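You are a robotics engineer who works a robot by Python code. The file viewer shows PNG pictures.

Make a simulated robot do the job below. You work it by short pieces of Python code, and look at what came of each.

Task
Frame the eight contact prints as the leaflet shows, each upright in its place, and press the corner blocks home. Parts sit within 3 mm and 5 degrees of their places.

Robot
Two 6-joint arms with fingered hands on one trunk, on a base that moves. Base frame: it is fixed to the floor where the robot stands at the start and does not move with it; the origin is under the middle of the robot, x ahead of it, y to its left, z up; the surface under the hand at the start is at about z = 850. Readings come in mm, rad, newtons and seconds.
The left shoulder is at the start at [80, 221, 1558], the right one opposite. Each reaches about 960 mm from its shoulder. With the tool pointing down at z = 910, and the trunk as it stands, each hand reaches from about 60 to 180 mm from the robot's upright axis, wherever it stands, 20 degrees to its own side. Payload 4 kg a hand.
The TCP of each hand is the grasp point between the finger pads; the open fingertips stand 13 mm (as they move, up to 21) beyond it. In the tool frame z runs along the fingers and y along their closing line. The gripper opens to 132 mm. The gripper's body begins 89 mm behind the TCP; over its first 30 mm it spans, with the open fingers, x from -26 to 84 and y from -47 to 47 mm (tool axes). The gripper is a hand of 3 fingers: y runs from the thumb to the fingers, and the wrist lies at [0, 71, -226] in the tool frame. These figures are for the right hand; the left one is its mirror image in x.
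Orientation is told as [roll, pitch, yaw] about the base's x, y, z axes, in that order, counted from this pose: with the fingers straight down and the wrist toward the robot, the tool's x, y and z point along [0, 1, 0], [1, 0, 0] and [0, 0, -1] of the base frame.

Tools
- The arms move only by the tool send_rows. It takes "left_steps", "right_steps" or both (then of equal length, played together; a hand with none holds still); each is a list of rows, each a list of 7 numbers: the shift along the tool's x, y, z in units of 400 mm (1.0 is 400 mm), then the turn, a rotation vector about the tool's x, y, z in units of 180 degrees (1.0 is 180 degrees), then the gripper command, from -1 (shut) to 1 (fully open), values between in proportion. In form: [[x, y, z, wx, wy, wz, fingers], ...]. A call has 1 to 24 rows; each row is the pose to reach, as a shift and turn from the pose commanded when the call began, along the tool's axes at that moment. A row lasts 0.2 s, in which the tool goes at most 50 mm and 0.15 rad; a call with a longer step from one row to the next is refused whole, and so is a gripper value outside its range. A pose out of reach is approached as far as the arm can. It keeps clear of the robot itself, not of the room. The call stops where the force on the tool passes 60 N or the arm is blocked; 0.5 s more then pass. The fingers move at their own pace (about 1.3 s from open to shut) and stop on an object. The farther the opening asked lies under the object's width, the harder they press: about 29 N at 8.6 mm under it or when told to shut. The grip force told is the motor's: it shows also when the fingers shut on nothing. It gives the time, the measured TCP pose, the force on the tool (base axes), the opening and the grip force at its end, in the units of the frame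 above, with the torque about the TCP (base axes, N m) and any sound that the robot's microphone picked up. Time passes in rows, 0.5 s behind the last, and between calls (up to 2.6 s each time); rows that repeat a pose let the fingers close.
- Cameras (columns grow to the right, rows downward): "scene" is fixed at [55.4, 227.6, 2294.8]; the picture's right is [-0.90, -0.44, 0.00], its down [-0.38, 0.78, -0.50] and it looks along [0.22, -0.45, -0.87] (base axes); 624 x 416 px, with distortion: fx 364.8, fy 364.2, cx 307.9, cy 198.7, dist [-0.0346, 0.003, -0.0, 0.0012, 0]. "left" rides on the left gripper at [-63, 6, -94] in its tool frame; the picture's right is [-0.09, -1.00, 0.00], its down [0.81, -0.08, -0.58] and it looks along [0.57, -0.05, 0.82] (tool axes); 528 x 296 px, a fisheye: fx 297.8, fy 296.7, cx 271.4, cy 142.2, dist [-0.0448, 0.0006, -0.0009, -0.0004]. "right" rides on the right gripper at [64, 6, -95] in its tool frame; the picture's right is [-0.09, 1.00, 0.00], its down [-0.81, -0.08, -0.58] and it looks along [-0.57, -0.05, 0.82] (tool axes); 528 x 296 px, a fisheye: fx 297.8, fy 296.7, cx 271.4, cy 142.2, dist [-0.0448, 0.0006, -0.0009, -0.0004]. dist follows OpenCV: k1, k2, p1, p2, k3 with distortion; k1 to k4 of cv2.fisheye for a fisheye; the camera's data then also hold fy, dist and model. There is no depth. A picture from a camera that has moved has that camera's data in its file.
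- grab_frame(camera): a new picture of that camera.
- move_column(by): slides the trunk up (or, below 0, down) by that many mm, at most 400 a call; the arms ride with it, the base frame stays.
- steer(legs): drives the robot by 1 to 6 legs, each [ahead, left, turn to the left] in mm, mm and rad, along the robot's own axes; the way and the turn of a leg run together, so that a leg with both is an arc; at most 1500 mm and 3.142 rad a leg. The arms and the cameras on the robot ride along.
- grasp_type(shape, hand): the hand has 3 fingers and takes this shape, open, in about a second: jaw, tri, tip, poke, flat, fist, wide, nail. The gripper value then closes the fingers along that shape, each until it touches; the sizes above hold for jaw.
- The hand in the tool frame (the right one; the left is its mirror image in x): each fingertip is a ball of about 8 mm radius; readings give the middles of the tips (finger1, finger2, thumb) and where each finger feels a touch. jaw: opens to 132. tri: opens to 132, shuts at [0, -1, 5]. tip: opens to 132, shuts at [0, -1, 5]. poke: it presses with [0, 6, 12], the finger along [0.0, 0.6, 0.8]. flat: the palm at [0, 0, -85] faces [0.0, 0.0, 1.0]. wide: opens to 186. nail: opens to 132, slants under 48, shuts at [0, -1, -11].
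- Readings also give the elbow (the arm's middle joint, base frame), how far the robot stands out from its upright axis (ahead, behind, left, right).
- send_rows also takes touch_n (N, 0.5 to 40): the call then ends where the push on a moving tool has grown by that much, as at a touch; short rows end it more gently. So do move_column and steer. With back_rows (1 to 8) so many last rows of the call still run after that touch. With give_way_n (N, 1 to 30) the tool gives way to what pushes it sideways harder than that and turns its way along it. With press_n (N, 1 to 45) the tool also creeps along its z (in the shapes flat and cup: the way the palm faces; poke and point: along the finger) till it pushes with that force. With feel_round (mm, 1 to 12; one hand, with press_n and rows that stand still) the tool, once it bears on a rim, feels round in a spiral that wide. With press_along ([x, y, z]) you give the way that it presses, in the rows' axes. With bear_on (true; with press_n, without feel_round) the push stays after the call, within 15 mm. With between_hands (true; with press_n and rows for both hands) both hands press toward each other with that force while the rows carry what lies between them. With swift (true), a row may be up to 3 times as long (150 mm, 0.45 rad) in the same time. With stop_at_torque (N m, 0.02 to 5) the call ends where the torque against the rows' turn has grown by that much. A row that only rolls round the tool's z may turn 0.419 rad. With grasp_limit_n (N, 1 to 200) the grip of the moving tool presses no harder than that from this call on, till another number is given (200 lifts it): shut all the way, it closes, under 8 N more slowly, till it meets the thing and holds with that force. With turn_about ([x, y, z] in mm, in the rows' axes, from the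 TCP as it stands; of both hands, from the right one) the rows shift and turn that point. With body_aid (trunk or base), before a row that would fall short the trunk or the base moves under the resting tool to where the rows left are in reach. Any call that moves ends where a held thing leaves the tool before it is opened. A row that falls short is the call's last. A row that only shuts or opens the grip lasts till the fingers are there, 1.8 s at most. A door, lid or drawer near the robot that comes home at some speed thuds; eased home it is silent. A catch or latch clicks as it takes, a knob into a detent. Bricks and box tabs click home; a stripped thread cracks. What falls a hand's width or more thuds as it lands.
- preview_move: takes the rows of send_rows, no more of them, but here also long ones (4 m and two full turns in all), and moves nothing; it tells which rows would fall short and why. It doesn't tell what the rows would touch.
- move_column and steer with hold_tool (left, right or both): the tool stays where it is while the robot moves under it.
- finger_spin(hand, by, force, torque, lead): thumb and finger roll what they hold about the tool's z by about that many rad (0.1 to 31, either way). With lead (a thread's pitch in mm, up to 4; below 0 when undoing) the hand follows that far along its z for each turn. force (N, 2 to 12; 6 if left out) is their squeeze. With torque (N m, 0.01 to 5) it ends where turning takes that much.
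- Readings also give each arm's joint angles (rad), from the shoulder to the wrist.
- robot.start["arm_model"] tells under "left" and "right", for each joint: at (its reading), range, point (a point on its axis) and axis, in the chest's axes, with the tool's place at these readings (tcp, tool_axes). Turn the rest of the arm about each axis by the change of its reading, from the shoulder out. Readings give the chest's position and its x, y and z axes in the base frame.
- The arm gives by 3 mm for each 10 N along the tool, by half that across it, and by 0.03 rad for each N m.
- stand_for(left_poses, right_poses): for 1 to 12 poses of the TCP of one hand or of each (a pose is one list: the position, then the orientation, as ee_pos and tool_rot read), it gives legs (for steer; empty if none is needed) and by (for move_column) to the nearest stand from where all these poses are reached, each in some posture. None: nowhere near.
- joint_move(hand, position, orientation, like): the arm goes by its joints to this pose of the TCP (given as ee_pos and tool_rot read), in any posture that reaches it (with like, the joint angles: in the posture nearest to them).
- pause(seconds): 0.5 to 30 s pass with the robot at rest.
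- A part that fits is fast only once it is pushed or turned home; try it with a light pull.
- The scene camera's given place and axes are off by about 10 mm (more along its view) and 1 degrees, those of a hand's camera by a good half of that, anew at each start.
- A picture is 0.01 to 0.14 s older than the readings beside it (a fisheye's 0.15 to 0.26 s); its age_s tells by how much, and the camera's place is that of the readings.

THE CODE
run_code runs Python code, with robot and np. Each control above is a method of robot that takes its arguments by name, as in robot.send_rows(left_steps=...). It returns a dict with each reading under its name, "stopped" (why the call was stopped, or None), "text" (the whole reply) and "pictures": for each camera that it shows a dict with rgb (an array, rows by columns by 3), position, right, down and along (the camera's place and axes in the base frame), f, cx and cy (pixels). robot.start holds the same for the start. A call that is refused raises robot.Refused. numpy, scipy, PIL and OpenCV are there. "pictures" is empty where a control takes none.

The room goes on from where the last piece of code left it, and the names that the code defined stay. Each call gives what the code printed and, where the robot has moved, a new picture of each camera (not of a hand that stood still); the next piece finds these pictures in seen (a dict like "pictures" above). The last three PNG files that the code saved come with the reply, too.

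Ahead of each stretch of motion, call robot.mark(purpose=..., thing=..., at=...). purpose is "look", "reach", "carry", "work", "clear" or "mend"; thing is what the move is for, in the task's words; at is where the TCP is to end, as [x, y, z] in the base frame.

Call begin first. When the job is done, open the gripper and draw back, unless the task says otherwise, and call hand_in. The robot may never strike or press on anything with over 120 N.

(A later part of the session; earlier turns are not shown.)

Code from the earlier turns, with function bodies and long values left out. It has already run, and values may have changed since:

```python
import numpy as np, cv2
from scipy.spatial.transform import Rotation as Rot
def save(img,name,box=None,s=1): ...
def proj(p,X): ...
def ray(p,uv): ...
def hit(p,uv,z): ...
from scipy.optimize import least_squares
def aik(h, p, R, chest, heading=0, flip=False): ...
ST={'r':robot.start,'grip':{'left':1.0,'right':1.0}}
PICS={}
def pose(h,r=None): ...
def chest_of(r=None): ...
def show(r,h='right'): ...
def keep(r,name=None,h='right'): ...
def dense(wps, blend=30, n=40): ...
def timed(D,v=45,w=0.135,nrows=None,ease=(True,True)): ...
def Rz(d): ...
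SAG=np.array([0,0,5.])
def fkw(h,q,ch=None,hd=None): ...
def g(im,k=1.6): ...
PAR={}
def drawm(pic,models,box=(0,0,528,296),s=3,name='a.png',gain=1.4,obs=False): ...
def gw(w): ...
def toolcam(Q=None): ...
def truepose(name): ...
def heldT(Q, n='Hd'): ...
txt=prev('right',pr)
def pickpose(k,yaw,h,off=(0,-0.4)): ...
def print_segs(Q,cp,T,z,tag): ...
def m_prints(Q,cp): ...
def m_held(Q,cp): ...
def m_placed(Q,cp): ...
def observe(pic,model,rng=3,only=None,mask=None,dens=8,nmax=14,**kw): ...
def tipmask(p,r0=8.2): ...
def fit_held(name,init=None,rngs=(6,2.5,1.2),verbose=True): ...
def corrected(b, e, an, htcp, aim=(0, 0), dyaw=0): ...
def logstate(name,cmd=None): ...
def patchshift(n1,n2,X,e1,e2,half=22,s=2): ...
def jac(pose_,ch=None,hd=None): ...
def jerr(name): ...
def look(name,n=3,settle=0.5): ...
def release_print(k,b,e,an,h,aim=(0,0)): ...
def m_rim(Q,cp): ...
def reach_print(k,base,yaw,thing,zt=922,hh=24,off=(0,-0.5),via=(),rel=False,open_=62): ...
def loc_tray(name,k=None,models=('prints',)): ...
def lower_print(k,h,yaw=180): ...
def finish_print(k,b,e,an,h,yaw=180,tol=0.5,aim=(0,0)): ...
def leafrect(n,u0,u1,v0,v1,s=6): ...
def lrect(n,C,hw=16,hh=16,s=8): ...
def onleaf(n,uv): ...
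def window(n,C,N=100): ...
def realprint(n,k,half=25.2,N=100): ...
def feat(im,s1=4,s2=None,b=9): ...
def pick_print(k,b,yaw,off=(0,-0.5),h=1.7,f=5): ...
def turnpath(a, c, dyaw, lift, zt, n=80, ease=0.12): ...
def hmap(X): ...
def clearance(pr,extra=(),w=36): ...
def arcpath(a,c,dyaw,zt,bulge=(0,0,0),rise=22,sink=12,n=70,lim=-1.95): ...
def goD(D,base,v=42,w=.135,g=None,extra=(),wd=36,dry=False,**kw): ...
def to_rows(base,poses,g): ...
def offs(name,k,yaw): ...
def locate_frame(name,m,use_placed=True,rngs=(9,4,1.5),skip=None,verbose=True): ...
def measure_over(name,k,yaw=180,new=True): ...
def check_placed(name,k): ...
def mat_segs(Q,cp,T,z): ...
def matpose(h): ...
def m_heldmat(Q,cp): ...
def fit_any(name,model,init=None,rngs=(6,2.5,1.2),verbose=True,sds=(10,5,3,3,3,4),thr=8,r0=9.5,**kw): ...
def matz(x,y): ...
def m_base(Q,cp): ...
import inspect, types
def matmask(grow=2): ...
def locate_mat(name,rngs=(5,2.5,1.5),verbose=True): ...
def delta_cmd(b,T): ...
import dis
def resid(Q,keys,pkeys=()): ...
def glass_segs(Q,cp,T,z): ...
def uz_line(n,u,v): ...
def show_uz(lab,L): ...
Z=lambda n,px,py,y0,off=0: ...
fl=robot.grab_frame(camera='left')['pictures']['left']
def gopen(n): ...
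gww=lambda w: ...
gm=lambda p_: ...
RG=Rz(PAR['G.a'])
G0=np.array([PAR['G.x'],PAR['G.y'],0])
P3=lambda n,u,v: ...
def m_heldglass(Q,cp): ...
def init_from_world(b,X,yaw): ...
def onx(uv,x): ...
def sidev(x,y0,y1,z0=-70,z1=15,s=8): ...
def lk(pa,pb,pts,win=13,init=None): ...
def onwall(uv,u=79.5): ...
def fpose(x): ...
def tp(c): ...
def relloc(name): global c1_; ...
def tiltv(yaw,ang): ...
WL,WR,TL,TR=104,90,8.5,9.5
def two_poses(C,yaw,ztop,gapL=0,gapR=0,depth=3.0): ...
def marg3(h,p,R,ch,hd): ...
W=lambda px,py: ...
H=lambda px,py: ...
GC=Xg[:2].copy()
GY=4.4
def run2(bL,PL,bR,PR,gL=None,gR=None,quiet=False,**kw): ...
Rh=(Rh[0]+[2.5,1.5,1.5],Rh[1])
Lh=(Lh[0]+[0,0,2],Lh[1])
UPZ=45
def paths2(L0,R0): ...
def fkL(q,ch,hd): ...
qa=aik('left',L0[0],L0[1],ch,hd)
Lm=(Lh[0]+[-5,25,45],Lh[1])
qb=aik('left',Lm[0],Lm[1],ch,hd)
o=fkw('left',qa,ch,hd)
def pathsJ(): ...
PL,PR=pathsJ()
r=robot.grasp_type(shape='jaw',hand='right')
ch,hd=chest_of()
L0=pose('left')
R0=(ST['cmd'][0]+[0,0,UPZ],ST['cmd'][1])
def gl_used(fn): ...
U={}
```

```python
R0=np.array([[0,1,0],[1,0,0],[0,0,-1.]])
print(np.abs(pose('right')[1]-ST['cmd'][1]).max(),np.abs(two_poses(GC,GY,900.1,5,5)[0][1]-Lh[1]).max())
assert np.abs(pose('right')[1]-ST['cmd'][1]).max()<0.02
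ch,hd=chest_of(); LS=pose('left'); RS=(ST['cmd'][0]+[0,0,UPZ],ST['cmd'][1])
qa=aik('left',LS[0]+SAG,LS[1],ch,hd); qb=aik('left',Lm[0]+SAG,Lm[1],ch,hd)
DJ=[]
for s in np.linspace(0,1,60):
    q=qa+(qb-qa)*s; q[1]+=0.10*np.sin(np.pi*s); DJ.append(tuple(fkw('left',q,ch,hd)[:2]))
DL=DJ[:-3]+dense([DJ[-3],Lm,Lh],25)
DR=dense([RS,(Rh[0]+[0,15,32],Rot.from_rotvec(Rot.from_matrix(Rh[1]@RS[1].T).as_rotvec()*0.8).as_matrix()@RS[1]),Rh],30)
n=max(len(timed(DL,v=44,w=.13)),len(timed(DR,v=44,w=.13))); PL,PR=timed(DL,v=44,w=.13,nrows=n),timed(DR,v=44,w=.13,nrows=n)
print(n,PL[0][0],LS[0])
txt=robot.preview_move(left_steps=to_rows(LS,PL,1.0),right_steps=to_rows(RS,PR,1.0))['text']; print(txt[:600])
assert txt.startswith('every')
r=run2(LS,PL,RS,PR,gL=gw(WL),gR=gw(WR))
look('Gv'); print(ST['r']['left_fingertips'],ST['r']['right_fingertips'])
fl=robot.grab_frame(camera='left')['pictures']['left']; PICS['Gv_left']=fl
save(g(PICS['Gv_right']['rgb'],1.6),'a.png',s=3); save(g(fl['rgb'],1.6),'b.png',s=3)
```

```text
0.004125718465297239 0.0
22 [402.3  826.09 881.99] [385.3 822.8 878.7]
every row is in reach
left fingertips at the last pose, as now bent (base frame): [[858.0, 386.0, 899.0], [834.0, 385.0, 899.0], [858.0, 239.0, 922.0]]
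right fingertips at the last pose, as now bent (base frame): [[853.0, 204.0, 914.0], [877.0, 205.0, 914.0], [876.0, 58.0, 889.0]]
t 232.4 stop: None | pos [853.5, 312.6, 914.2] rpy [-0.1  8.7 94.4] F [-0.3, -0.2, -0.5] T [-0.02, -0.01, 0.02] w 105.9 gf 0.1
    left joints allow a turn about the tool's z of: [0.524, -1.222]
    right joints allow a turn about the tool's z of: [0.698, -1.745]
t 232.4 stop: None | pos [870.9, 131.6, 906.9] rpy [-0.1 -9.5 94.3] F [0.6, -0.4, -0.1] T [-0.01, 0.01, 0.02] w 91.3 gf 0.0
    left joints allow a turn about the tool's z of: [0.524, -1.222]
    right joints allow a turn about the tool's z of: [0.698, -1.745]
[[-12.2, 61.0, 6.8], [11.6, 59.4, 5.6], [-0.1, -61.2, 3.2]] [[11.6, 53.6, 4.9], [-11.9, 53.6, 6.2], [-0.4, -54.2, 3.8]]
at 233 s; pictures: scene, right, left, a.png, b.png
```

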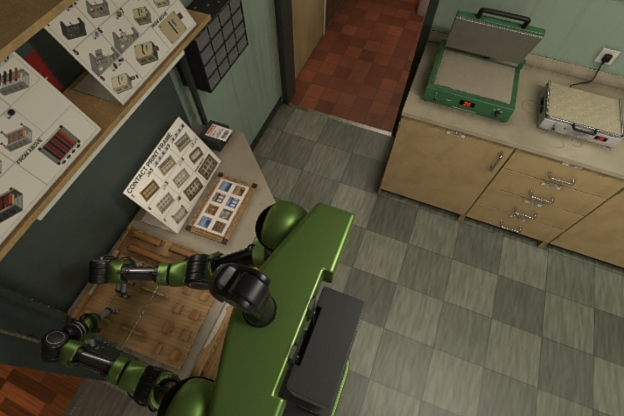

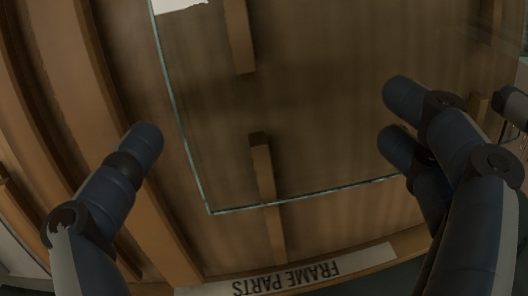

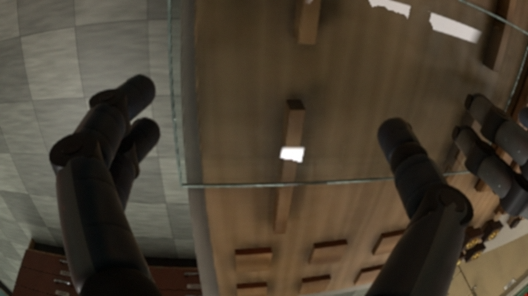

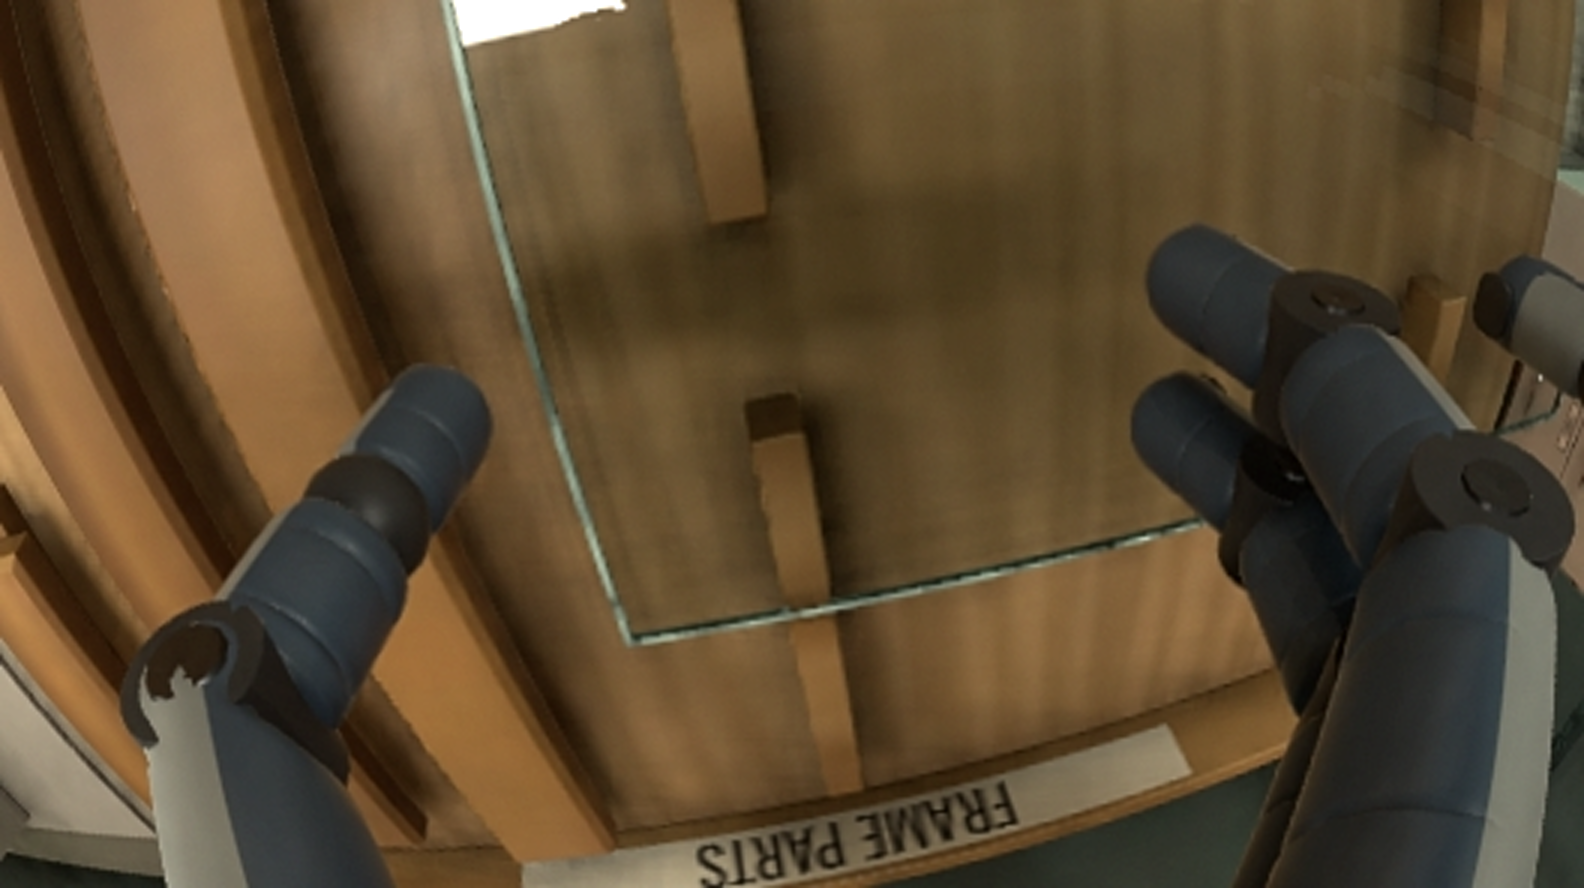

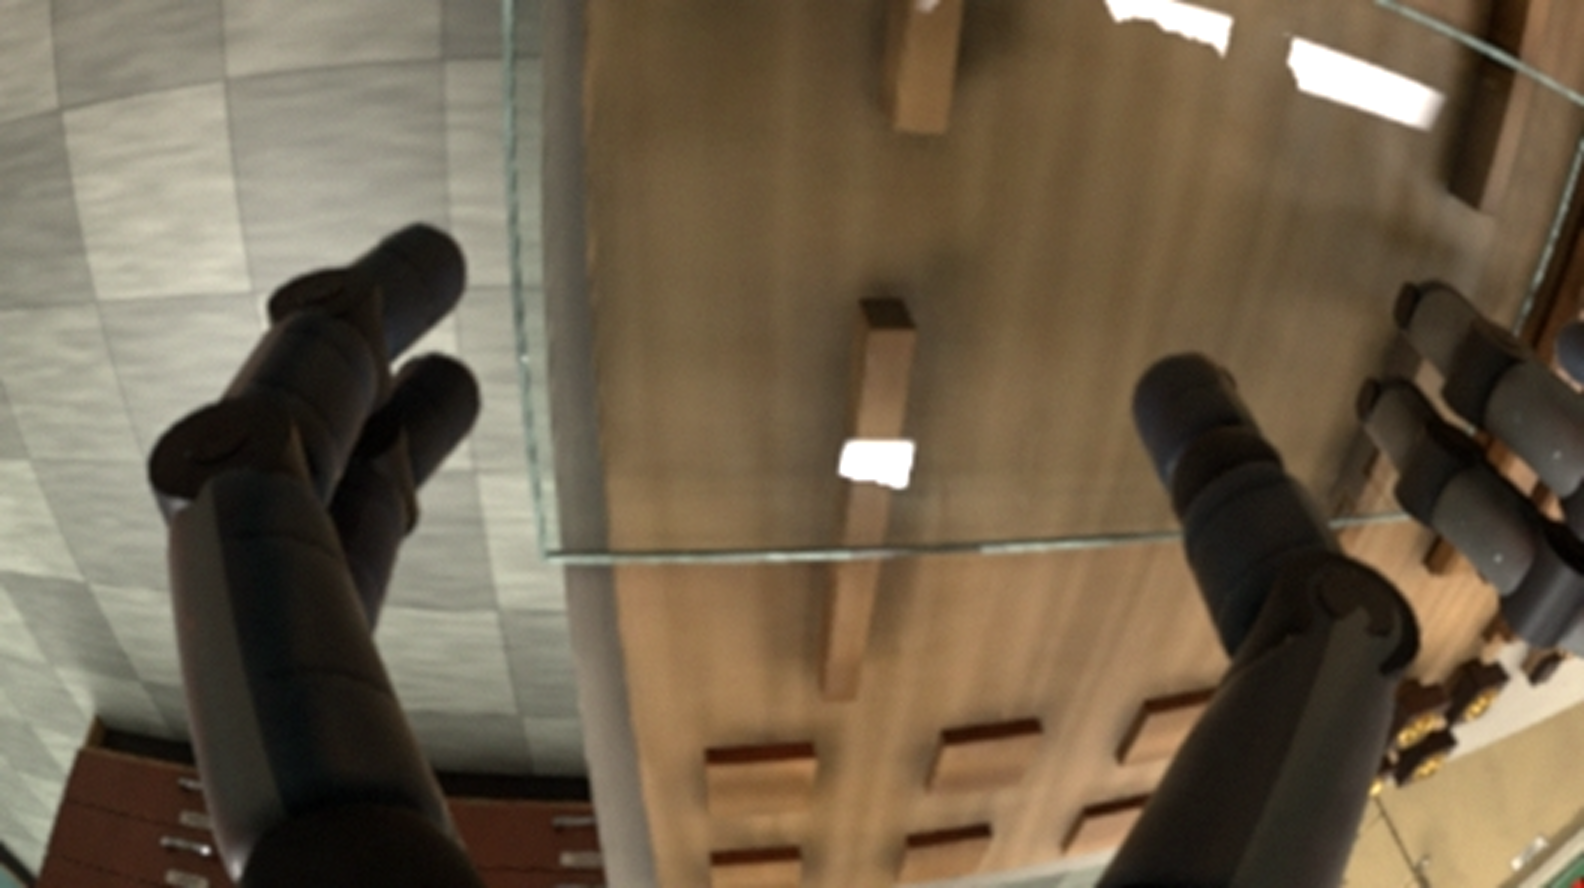

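```python
for k in ('tx','ty','tz','rx','ry','rz'): PAR['Gv_right.'+k]=PAR['Gh_right.'+k]
b=truepose('Gv_right')
fit_any('Gv','heldglass',init=init_from_world(b,np.r_[GC,878.1],GY),rngs=(7,3,1.5),sds=(3,3,2,.3,.3,1))
o_,Rm=heldT(PAR); print('glass by right',(b[0]+b[1]@o_).round(1),np.degrees(Rot.from_matrix(b[1]@Rm).as_euler('xyz')).round(2))
tipsR=np.array(ST['r']['right_fingertips']); print('right tips in glass frame',[(Rm.T@(t-o_)).round(1) for t in tipsR])
drawm('Gv_tool',['heldglass'],name='a.png',gain=1.6)
# left camera: points in the world
Rg=Rz(GY); gp=lambda u,v,z=878.1: np.r_[GC,z]+Rg@[u,v,0]; tp_=lambda u,v,z: G0+RG@[u,v,0]+[0,0,z]
LP=[(gp(-72.7,133),(548,556)),(tp_(-59.8,74.2,875.8),(946,131)),(tp_(-59.8,82.2,875.8),(896,131)),(tp_(-100.2,74.0,875.8),(915,330)),(tp_(-100.2,82,875.8),(867,330)),(tp_(-220.2,74,875.8),(853,698)),(tp_(-220.2,82,875.8),(823,698))]
LE=[(gp(-72.7,133),gp(72.7,133),[(508,5),(513,200),(526,360)]),(gp(-72.7,133),gp(-72.7,-133),[(800,553),(1100,542),(1370,520)]),(gp(72.7,133),gp(72.7,-133),[(1385,3),(1520,65),(1580,100)]),(gp(72.7,-133),gp(-72.7,-133),[(1578,150),(1522,330)])]
pl,Rl=pose('left'); tipsL=np.array(ST['r']['left_fingertips']); TP=[(421,268),(436,397),(1178,400)]
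def lcam(x,f0=fl):
    c=dict(f0); Rr=Rot.from_rotvec(x[3:6]*1e-3).as_matrix(); c.update(position=np.array(f0['position'])+x[:3],right=Rr@f0['right'],down=Rr@f0['down'],along=Rr@f0['along'],f=f0['f']*x[6],fy=f0['fy']*x[6],cx=f0['cx']+x[7],cy=f0['cy']+x[8]); return c
def rl(x):
    c=lcam(x); o=[(proj(c,X_)-(np.array(uv)/3-1/3))/.7 for X_,uv in LP]
    for a_,b_,L in LE:
        n=np.cross(a_-c['position'],b_-c['position']); n/=np.linalg.norm(n); d=ray(c,np.array(L)/3-1/3); o.append(d@n/np.linalg.norm(d,axis=1)*280/.5)
    o+=[(proj(c,pl+x[9:12]+Rl@t)-(np.array(uv)/3-1/3))/1.5 for t,uv in zip(tipsL,TP)]
    return np.r_[np.concatenate(o),x[:3]/8,x[3:6]/15,(x[6]-1)/.1,x[7:9]/5,x[9:12]/3]
s_=least_squares(rl,np.r_[np.zeros(6),1,np.zeros(5)]); print(s_.x.round(3),s_.cost,np.sqrt(np.diag(np.linalg.inv(s_.jac.T@s_.jac))).round(2)); print(s_.fun.round(1))
print('left tips in glass frame',[(Rg.T@(pl+s_.x[9:12]+Rl@t-gp(0,0))).round(1) for t in tipsL])
print('by readings',[(Rg.T@(pl+Rl@t-gp(0,0))).round(1) for t in tipsL])
```

```text
cost 4.1 G/heldglass:48,0.15
Hd.x=3.26(1.79) Hd.y=87.14(0.69) Hd.z=44.47(1.56) Hd.p=-9.61(0.14) Hd.q=-0.38(0.29) Hd.a=-179.70(0.14)
glass by right [858.1 224.8 877.5] [-0.16 -0.01  4.31]
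right tips in glass frame [array([ -8.4, -39.7,  33.4]), array([ 15.1, -39.4,  32.2]), array([   4.1, -146.1,   16.5])]
[ 8.08 -1.05 24.82 10.42 -0.81  6.4   1.01  3.15  1.29 -1.88 -1.15  4.56] 68.07457102698916 [1.   1.2  1.44 8.37 7.83 5.92 0.01 2.95 2.41 0.73 0.51 1.05]
[-2.5 -2.6 -2.3  2.9  1.3  1.7  0.6 -1.   5.  -1.1  2.4  1.1  3.5  2.  -0.   1.4  3.   2.   1.3 -1.1 -0.9 -0.6  1.   1.4 -3.  -0.6 -1.4  1.1 -0.9 -0.7  1.9
  1.  -0.1  3.1  0.7 -0.1  0.4  0.1  0.6  0.3 -0.6 -0.4  1.5]
left tips in glass frame [array([ 11.1, 144. ,  24.8]), array([-12.7, 142.6,  26.2]), array([-1.1, 23.7, 46.7])]
by readings [array([ 13. , 145. ,  20.2]), array([-10.8, 143.6,  21.6]), array([ 0.8, 24.7, 42.1])]
at 233 s; pictures: a.png
```

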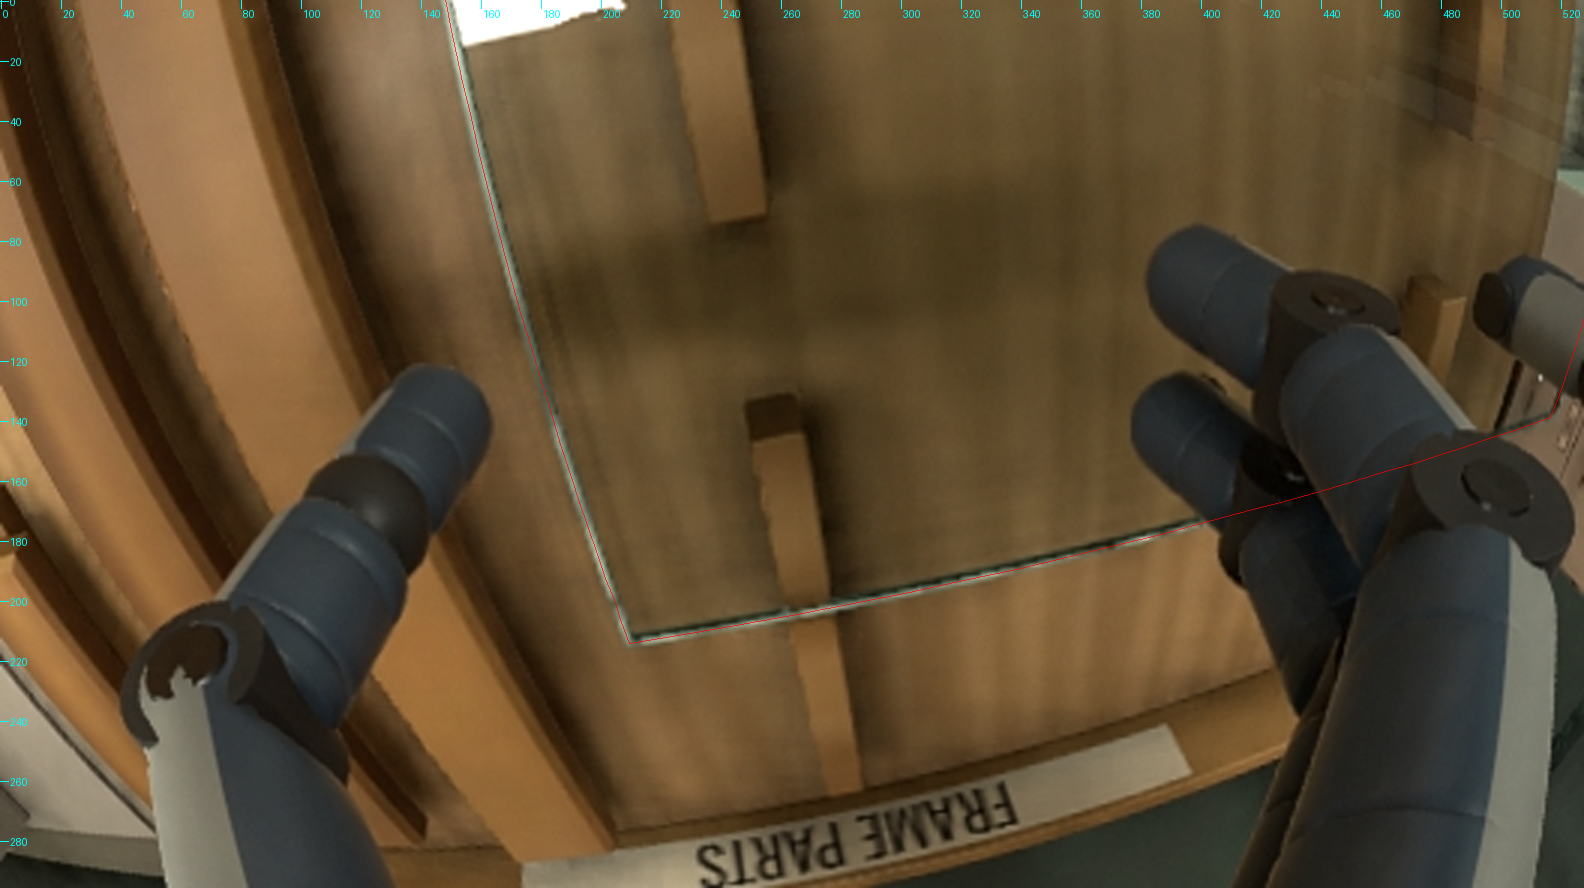

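```python
ct=toolcam(); d=Rm.T@ray(ct,np.array([1527,292])/3-1/3); p_=Rm.T@(ct['position']-o_); Xl=p_+d*(24.2+1.5-p_[1])/d[1]; print('left thumb by right camera',Xl.round(1))
zl=np.mean([42.1,46.7,Xl[2]])-21.3; print('left fingers over glass',zl)
L1_=ST['cmdL']; R1_=ST['cmd']
dL=Rg@[0.3,1.0,0]+[0,0,-zl-3.5]; dR=Rg@[-3.0,0.5,0]+[0,0,-16.5-3.0]
robot.mark(purpose='reach',thing='glass',at=[float(v) for v in R1_[0]+dR])
ss=(.25,.5,.75,1)
r=run2(L1_,[(L1_[0]+dL*[min(1,2*s),min(1,2*s),s],L1_[1]) for s in ss],R1_,[(R1_[0]+dR*[min(1,2*s),min(1,2*s),s],R1_[1]) for s in ss],touch_n=4)
look('Gw'); fl2=robot.grab_frame(camera='left')['pictures']['left']; PICS['Gw_left']=fl2
for k in ('tx','ty','tz','rx','ry','rz'): PAR['Gw_right.'+k]=PAR['Gh_right.'+k]
b=truepose('Gw_right')
fit_any('Gw','heldglass',init=init_from_world(b,np.array([858.1,224.8,877.5]),4.3),rngs=(7,3,1.5),sds=(2,2,1,.3,.3,1))
o_,Rm=heldT(PAR); print('right tips in glass frame',[(Rm.T@(t-o_)).round(1) for t in np.array(ST['r']['right_fingertips'])])
drawm('Gw_tool',['heldglass'],name='a.png',gain=1.6); save(g(fl2['rgb'],1.6),'b.png',s=3)
```

```text
left thumb by right camera [-4.1 25.7 42.2]
left fingers over glass 22.355309689355796
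t 235.1 stop: None | pos [852.1, 313.0, 888.9] rpy [-0.1  8.7 94.4] F [0.6, -0.1, 0.0] T [-0.02, 0.01, 0.0] w 105.9 gf 0.1
    left joints allow a turn about the tool's z of: [0.698, -1.222]
    right joints allow a turn about the tool's z of: [0.524, -1.745]
t 235.1 stop: None | pos [868.8, 131.6, 885.9] rpy [ 0.  -9.5 94.3] F [-0.9, -0.4, -0.2] T [0.01, 0.02, 0.0] w 91.3 gf 0.1
    left joints allow a turn about the tool's z of: [0.698, -1.222]
    right joints allow a turn about the tool's z of: [0.524, -1.745]
cost 8.6 G/heldglass:50,0.14
Hd.x=-0.21(1.18) Hd.y=90.66(0.41) Hd.z=24.94(0.81) Hd.p=-9.62(0.13) Hd.q=-0.26(0.28) Hd.a=-179.64(0.15)
right tips in glass frame [array([-11.7, -39.9,  13.5]), array([ 11.8, -39.6,  12.3]), array([   1. , -146.3,   -3.4])]
at 236 s; pictures: scene, right, left, a.png, b.png
```

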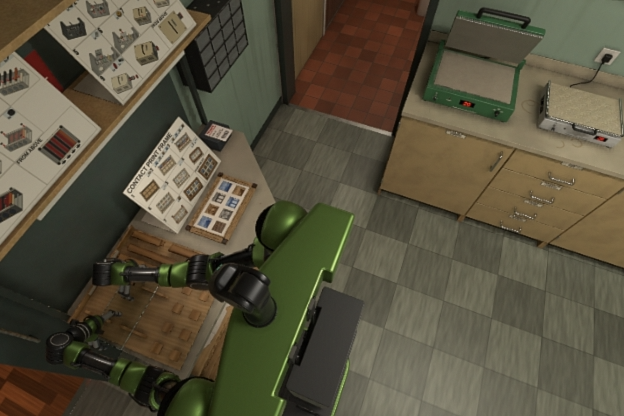

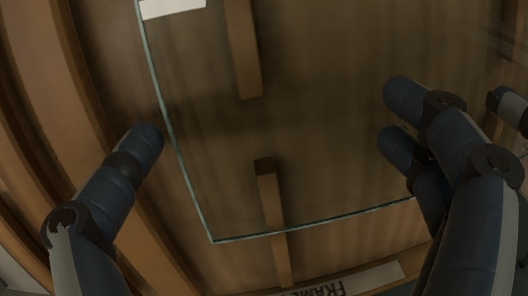

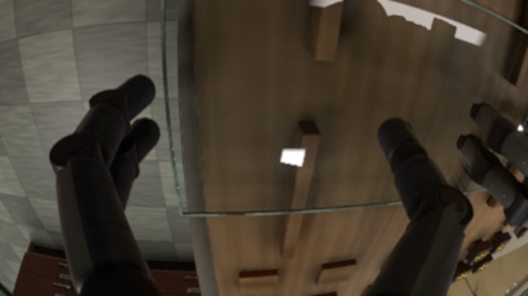

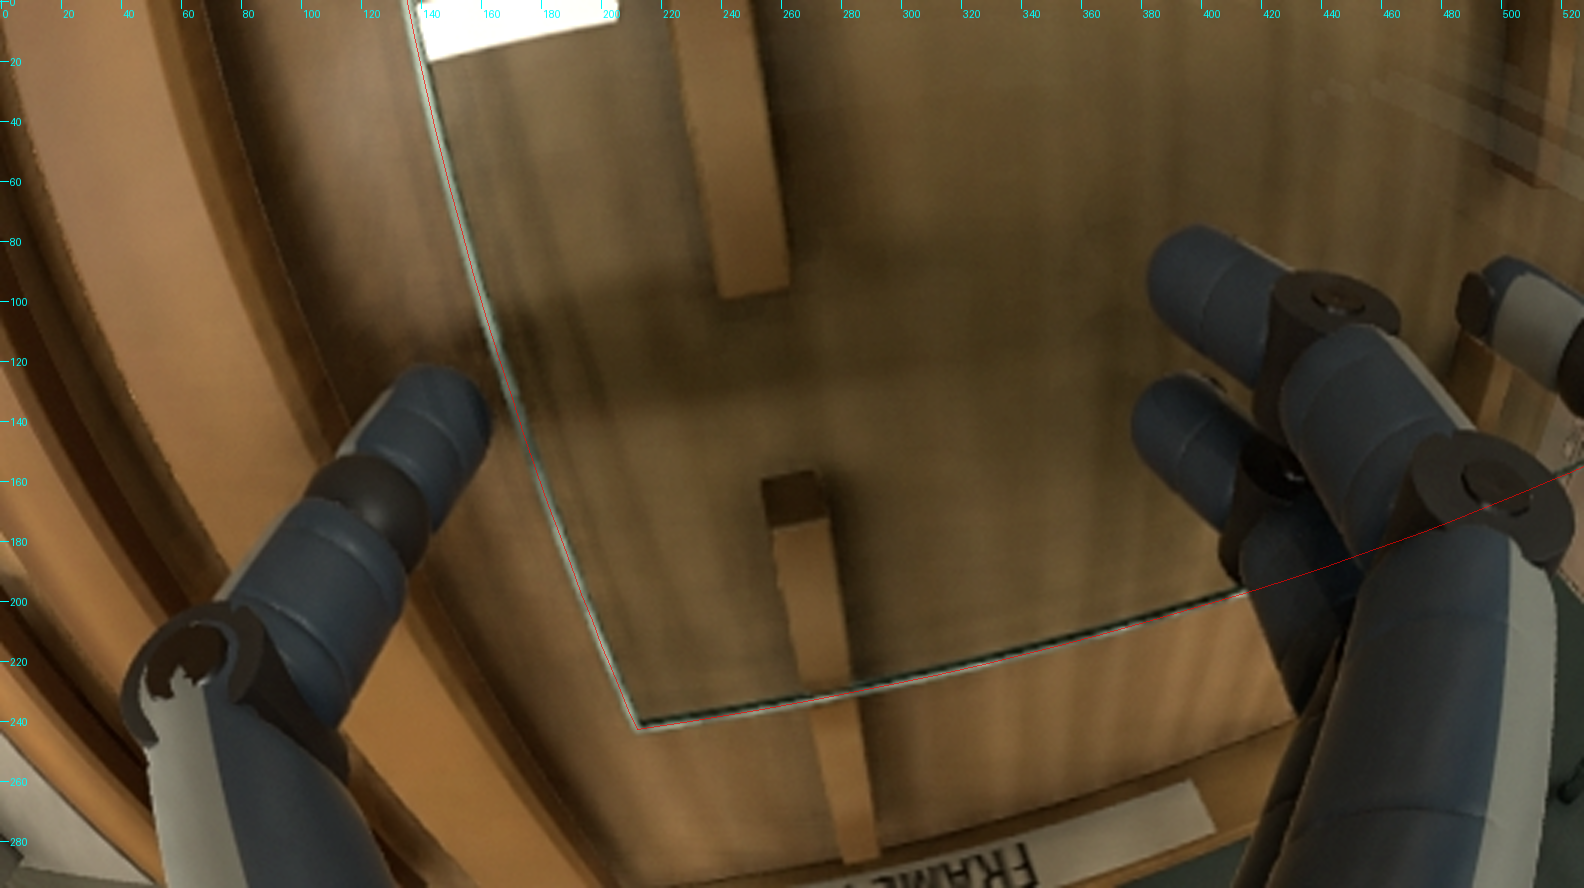

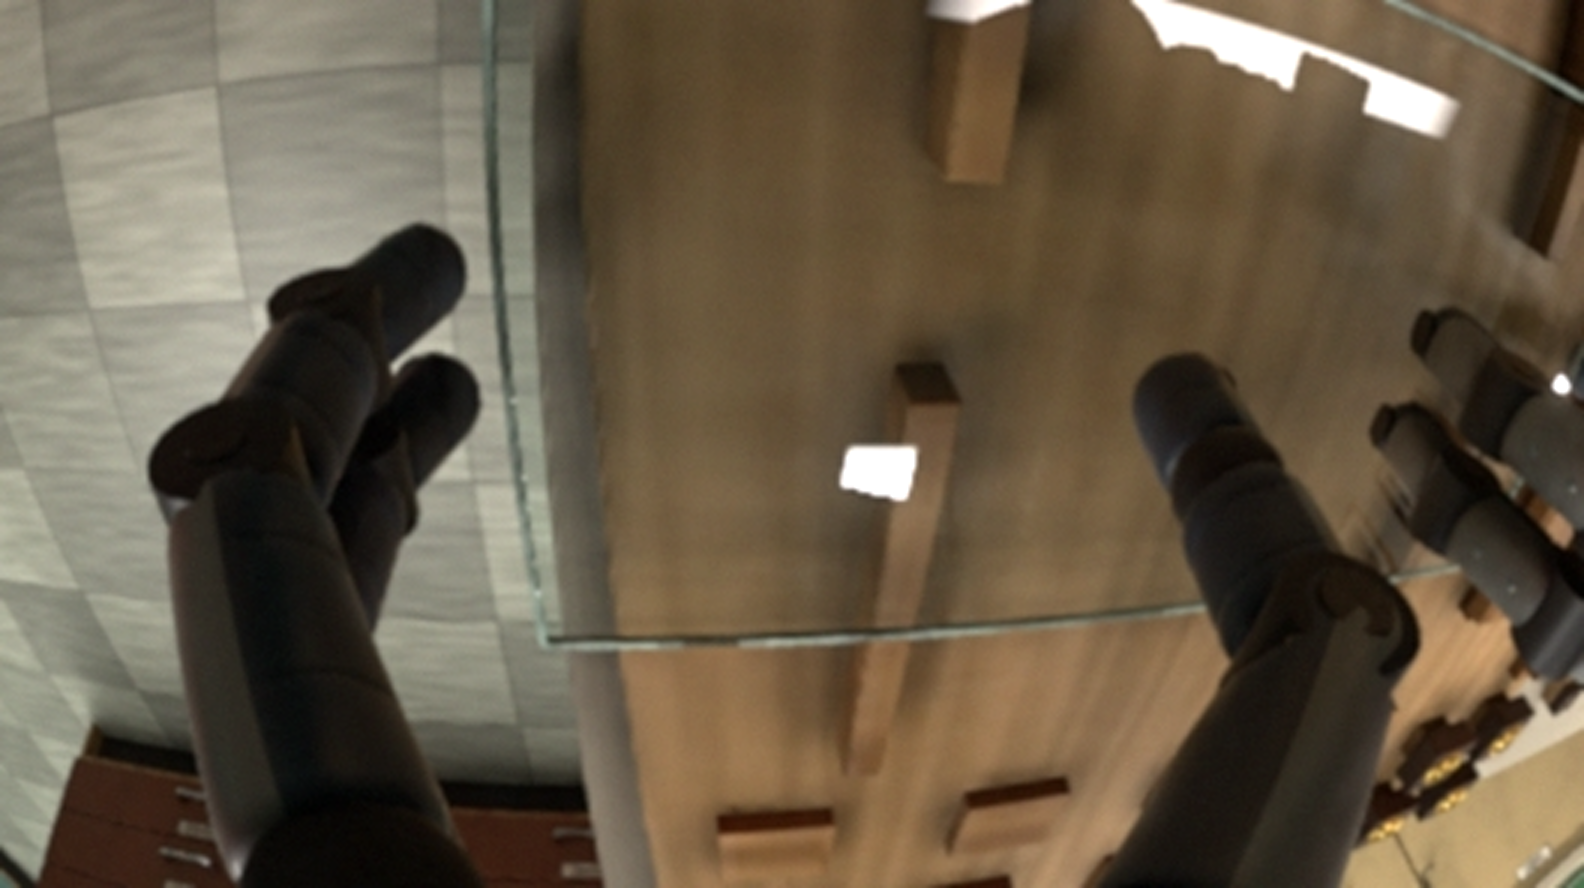

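```python
L1_=ST['cmdL']; R1_=ST['cmd']
robot.mark(purpose='reach',thing='glass',at=[float(v) for v in R1_[0]+Rg@[0,4.5,0]])
r=run2(L1_,[(L1_[0]+Rg@[0,-4.0*s,0],L1_[1]) for s in (.5,1)],R1_,[(R1_[0]+Rg@[0,4.5*s,0],R1_[1]) for s in (.5,1)],touch_n=4)
L1_=ST['cmdL']; R1_=ST['cmd']
r=run2(L1_,[L1_]*5,R1_,[R1_]*5,press_n=5,between_hands=True); print(r['text'][:1500])
look('Gx'); fl2=robot.grab_frame(camera='left')['pictures']['left']; PICS['Gx_left']=fl2
print(ST['r']['left_mean force'],ST['r']['right_mean force'],ST['r'].get('left_touch'),ST['r'].get('right_touch'))
save(g(PICS['Gx_right']['rgb'],1.6),'a.png',s=2); save(g(fl2['rgb'],1.6),'b.png',s=2)
```

```text
t 236.6 stop: None | pos [853.9, 310.2, 889.8] rpy [-0.1  8.7 94.4] F [0.6, 0.2, 0.5] T [-0.01, 0.03, 0.0] w 105.9 gf 0.0
    left joints allow a turn about the tool's z of: [0.698, -1.222]
    right joints allow a turn about the tool's z of: [0.524, -1.745]
t 236.6 stop: None | pos [867.5, 135.2, 886.1] rpy [ 0.  -9.5 94.4] F [-0.9, 0.1, 0.3] T [0.02, 0.03, 0.01] w 91.4 gf 0.1
    left joints allow a turn about the tool's z of: [0.698, -1.222]
    right joints allow a turn about the tool's z of: [0.524, -1.745]
t 238.2 stop: None | pos [854.0, 306.3, 889.8] rpy [-0.1  8.5 94.4] F [-0.3, 3.8, -0.7] T [0.06, -0.01, -0.03] w 104.3 gf 0.1
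    left_touch: [[-10.4, 54.8, 5.8], [12.3, 55.9, 5.8], -]
    right_touch: [-, -, [0.0, -49.1, 5.3]]
    left joints allow a turn about the tool's z of: [0.698, -1.222]
    right joints allow a turn about the tool's z of: [0.524, -1.745]
t 238.2 stop: None | pos [867.9, 138.9, 885.8] rpy [ 0.  -9.5 94.3] F [0.6, -3.6, 0.4] T [-0.04, 0.01, 0.01] w 90.7 gf 0.0
    left_touch: [[-10.4, 54.8, 5.8], [12.3, 55.9, 5.8], -]
    right_touch: [-, -, [0.0, -49.1, 5.3]]
    left joints allow a turn about the tool's z of: [0.698, -1.222]
    right joints allow a turn about the tool's z of: [0.524, -1.745]
time: 238.2
left_ee_pos: [854.0, 306.3, 889.8]
left_tool_rot: [-0.001, 0.149, 1.647]
left_contact_force: [-0.3, 3.8, -0.7]
left_mean force: [0.01, 1.81, -0.01]
left_wrist_torque: [0.06, -0.01, -0.03]
left_gripper_width: 104.3
left_grip_force: 0.1
left_shape: jaw
left_fingertips: [[-11.9, 61.0, 4.7], [12.1, 62.2, 4.4], [-0.1, -61.2, 3.2]]
left_touch: [[-10.4, 54.8, 5.8], [12.3, 55.9, 5.8], -]
left_joint angles: [0.063, 0.597, 0.0, 1.122, 0.853, -1.7, 1.649]
left_elbow: [498.8, 362.4, 1092.6]
right_ee_pos: [867.9, 138.9, 885.8]
right_tool_rot: [0.0, -0.166, 1.646]
right_contact_force: [0.6, -3.6, 0.4]
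right_mean force: [0.31, -1.77, 0.3]
right_wrist_torque: [-0.04, 0.01, 0.01]
right_gripper_width: 90.7
right_grip_force: 0.0
right_shape: jaw
right_fingertips: [[11.6, 53.6, 4.9], [-11.9, 53.6, 6.2], [0.9, -55.7, 3.9]]
right_touch: [-, -, [0.0, -49.1, 5.3]]
right_joint angles: [-0.387, 0.792, 0.0, 0.827, -0.508, -1.796, -1.267]
right_elbow: [553.8, 22.1, 1142.6]
left joints allow a turn about the tool's z of: [0.698, -1.222]
right joints allow a turn about the tool's z of: [0.524, -1.745]
trunk travel left (down, up): [-636.0, 204.0]
robot x, y, heading: [195.3, 108.8, 0.059]
stands out: [760.0, 290.0, 314.0, 313.0]
chest position: [198.9, 111.8, 1381.0]
chest axes: [[0.9981, 0.0621, -0.0037], [-0.0621, 0.9981, -0.0007], [0.0037, 0.0009, 1.0]]
[-0.22, 4.21, -0.91] [0.63, -4.11, -0.32] [[-11.6, 54.7, 6.2], [12.4, 55.2, 6.3], None] [None, None, [0.2, -49.0, 5.7]]
at 239 s; pictures: scene, right, left, a.png, b.png
```

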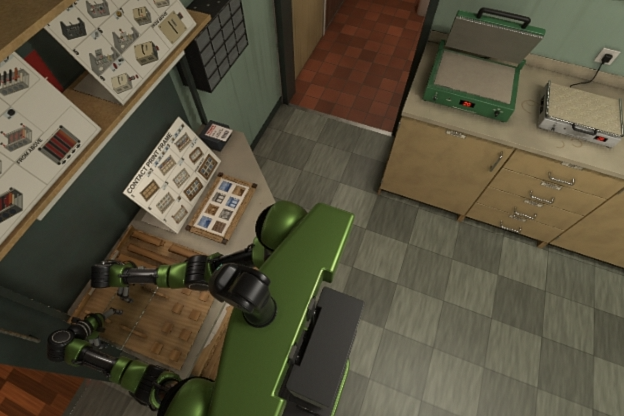

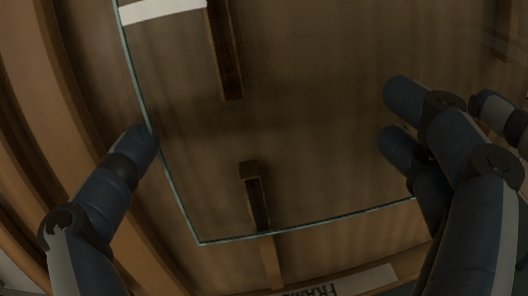

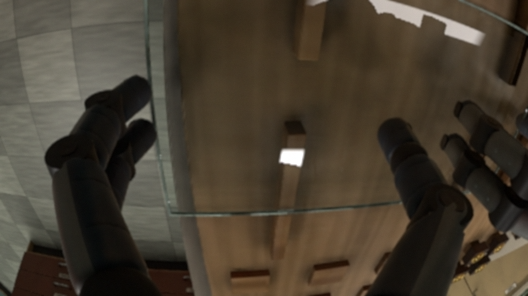

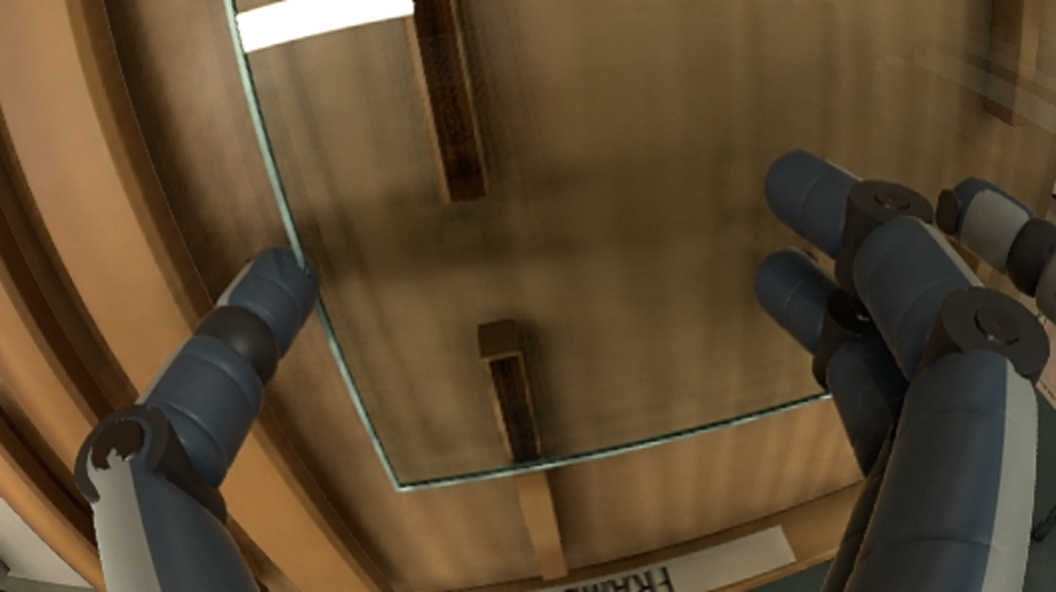

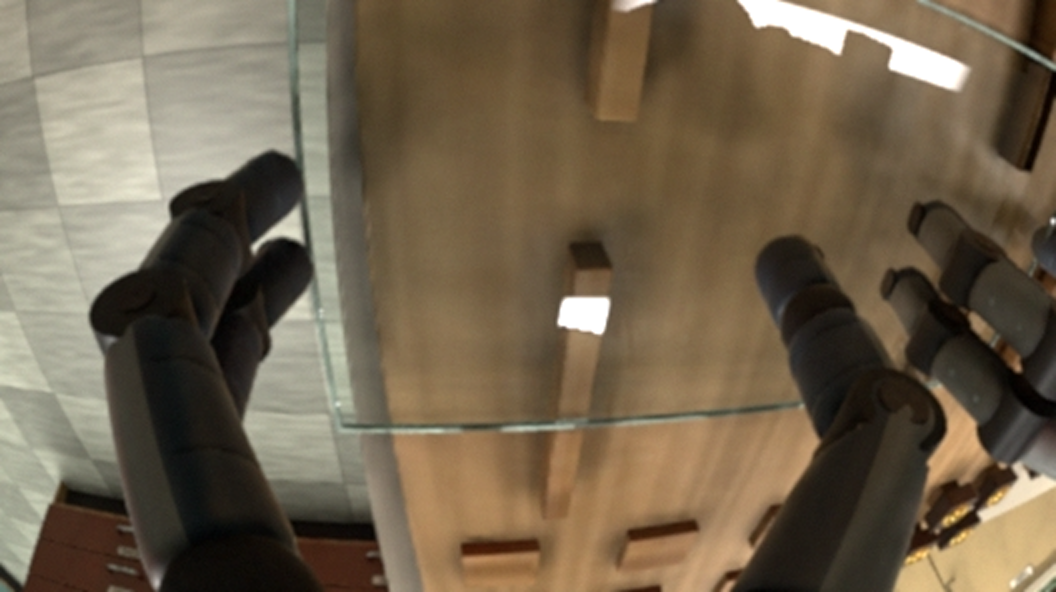

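```python
def st2(r=None):
    r=r or ST['r']
    print('t',r['time'],r['stopped'],'L',r['left_ee_pos'],r.get('left_mean force',r['left_contact_force']),r.get('left_touch'),'\n   R',r['right_ee_pos'],r.get('right_mean force',r['right_contact_force']),r.get('right_touch'),r['robot x, y, heading'],r.get('sound'))
fit_any('Gx','heldglass',init=[0,86,24.5,-9.6,-.2,-179.7],rngs=(6,3,1.5),sds=(1,3,1,.3,.3,1))
robot.mark(purpose='carry',thing='glass',at=[868,139,892])
r=robot.move_column(by=6); keep(r); st2()
look('Gy'); st2(); fit_any('Gy','heldglass',rngs=(5,3,1.5))
fl3=robot.grab_frame(camera='left')['pictures']['left']; PICS['Gy_left']=fl3
dif=lambda A,B:np.clip(128+3*(B.astype(float)-A.astype(float)*B.mean()/A.mean()),0,255).astype(np.uint8)
save(dif(PICS['Gx_right']['rgb'],PICS['Gy_right']['rgb']),'a.png',s=2); save(dif(fl2['rgb'],fl3['rgb']),'b.png',s=2)
```

```text
cost 5.2 G/heldglass:48,0.14
Hd.x=-0.35(0.83) Hd.y=82.62(0.39) Hd.z=23.79(0.62) Hd.p=-9.56(0.13) Hd.q=-0.16(0.27) Hd.a=-179.64(0.16)
t 239.6 None L [852.7, 305.9, 894.4] [-0.6, 6.9, 0.2] [[-12.3, 53.8, 6.4], [11.9, 55.5, 7.2], None] 
   R [867.7, 137.9, 891.2] [0.6, -5.8, -1.1] [None, None, [0.4, -48.4, 5.1]] [195.3, 108.8, 0.059] None
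t 240.1 None L [852.6, 306.0, 894.7] [-0.58, 6.22, -0.26] [[-11.8, 53.2, 6.9], [11.6, 54.1, 6.5], None] 
   R [867.6, 137.8, 891.5] [0.55, -6.03, -0.4] [None, None, [-0.2, -48.3, 4.7]] [195.3, 108.8, 0.059] None
cost 3.8 G/heldglass:46,0.10
Hd.x=-0.07(0.83) Hd.y=83.63(0.38) Hd.z=24.25(0.62) Hd.p=-9.60(0.13) Hd.q=-0.20(0.27) Hd.a=-179.84(0.16)
at 240 s; pictures: scene, right, left, a.png, b.png
```

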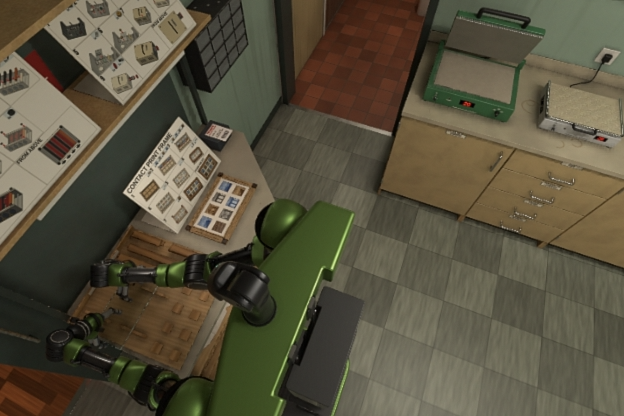

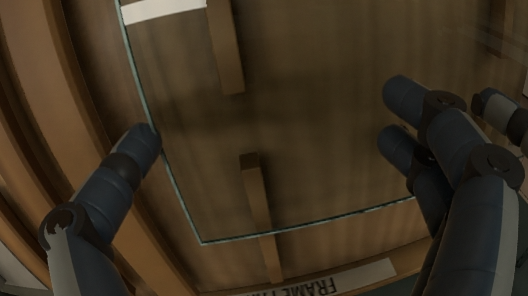

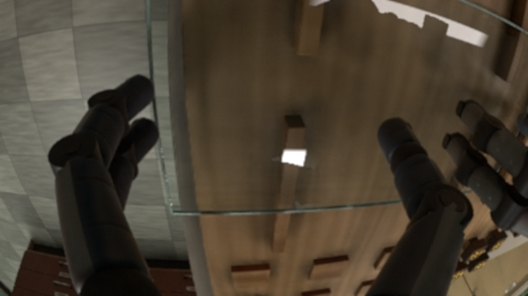

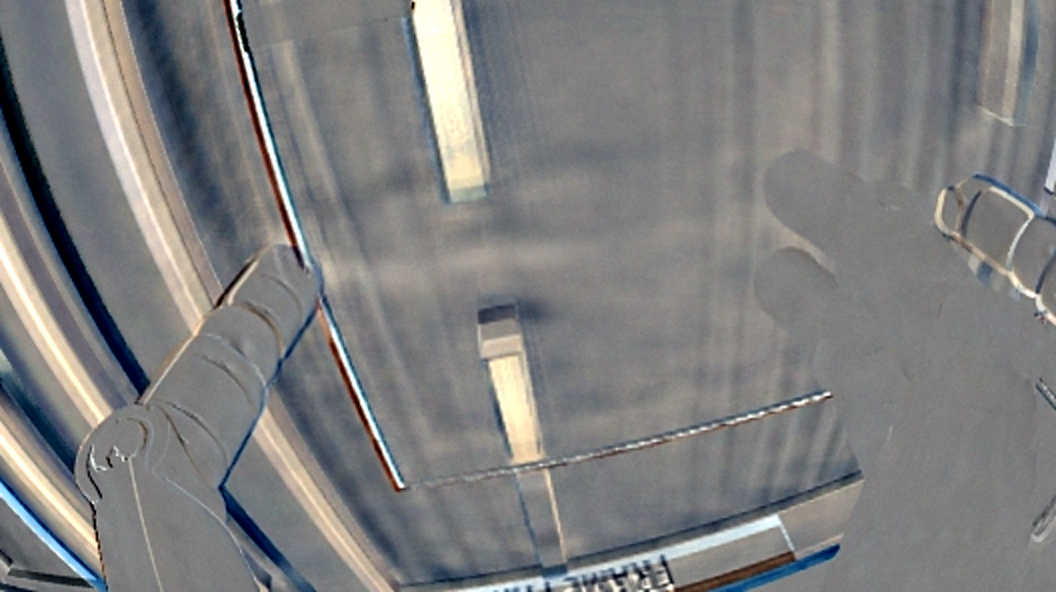

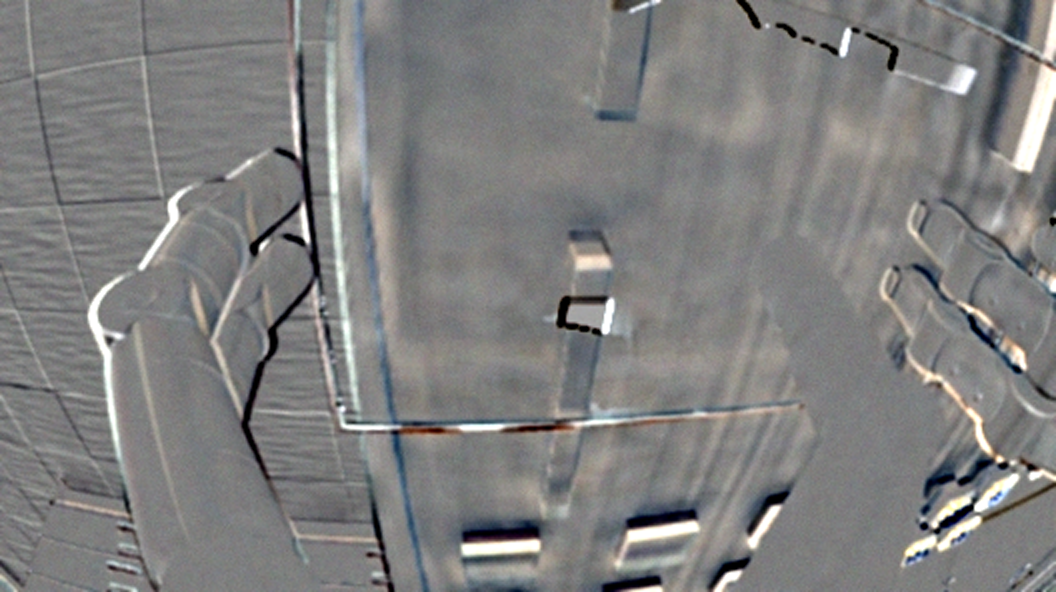

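```python
L1_=pose('left'); R1_=pose('right'); ST['cmdL']=L1_=(L1_[0],Lh[1]); ST['cmd']=R1_=(R1_[0],Rh[1])
robot.mark(purpose='mend',thing='glass',at=[868,138,886])
r=run2(L1_,[(L1_[0]+[0,0,-z],L1_[1]) for z in (3,6,8.6)],R1_,[(R1_[0]+[0,0,-z],R1_[1]) for z in (3,5.7,5.7)],press_n=5,between_hands=True,quiet=True); st2()
print(r['left_fingertips'],r['right_fingertips'])
robot.mark(purpose='carry',thing='glass',at=[868,138,928])
r=robot.move_column(by=42); keep(r); st2()
look('Gz'); st2(); print(ST['r']['left_fingertips'],ST['r']['right_fingertips']); fit_any('Gz','heldglass',init=[0,83,24,-9.6,-.2,-179.7],rngs=(6,3,1.5),sds=(1,3,1,.8,.5,1))
fl4=robot.grab_frame(camera='left')['pictures']['left']; PICS['Gz_left']=fl4
```

```text
t 241.1 None L [853.5, 307.8, 885.4] [-0.3, 7.1, 0.3] [[-11.4, 53.0, 6.2], [11.9, 53.9, 6.7], None] 
   R [868.1, 137.4, 885.5] [0.6, -7.0, 0.7] [None, None, [-0.4, -47.9, 5.2]] [195.3, 108.8, 0.059] None
[[-12.5, 60.1, 4.5], [11.6, 59.7, 4.9], [-0.1, -61.2, 3.2]] [[11.6, 53.6, 4.9], [-11.9, 53.6, 6.2], [-0.4, -53.6, 4.3]]
t 242.3 None L [853.7, 307.9, 928.0] [-0.4, 6.4, -1.3] [[-11.2, 54.6, 7.5], [12.5, 53.7, 6.7], None] 
   R [867.8, 137.7, 926.5] [0.4, -6.2, -0.2] [None, None, [0.6, -46.6, 5.0]] [195.3, 108.8, 0.059] None
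t 242.8 None L [853.6, 307.8, 928.0] [-0.56, 6.2, -0.68] [[-10.4, 52.8, 6.4], [12.2, 53.8, 7.4], None] 
   R [867.3, 137.6, 926.8] [0.67, -6.22, -0.65] [None, None, [0.4, -47.9, 5.0]] [195.3, 108.8, 0.059] None
[[-11.5, 59.1, 5.2], [11.6, 59.7, 4.9], [-0.1, -61.2, 3.2]] [[11.6, 53.6, 4.9], [-11.9, 53.6, 6.2], [0.1, -55.1, 3.7]]
cost 5.6 G/heldglass:48,0.11
Hd.x=0.86(0.85) Hd.y=84.04(0.44) Hd.z=25.26(0.68) Hd.p=-10.27(0.17) Hd.q=-0.48(0.43) Hd.a=-179.62(0.24)
at 243 s; pictures: scene, right, left
```

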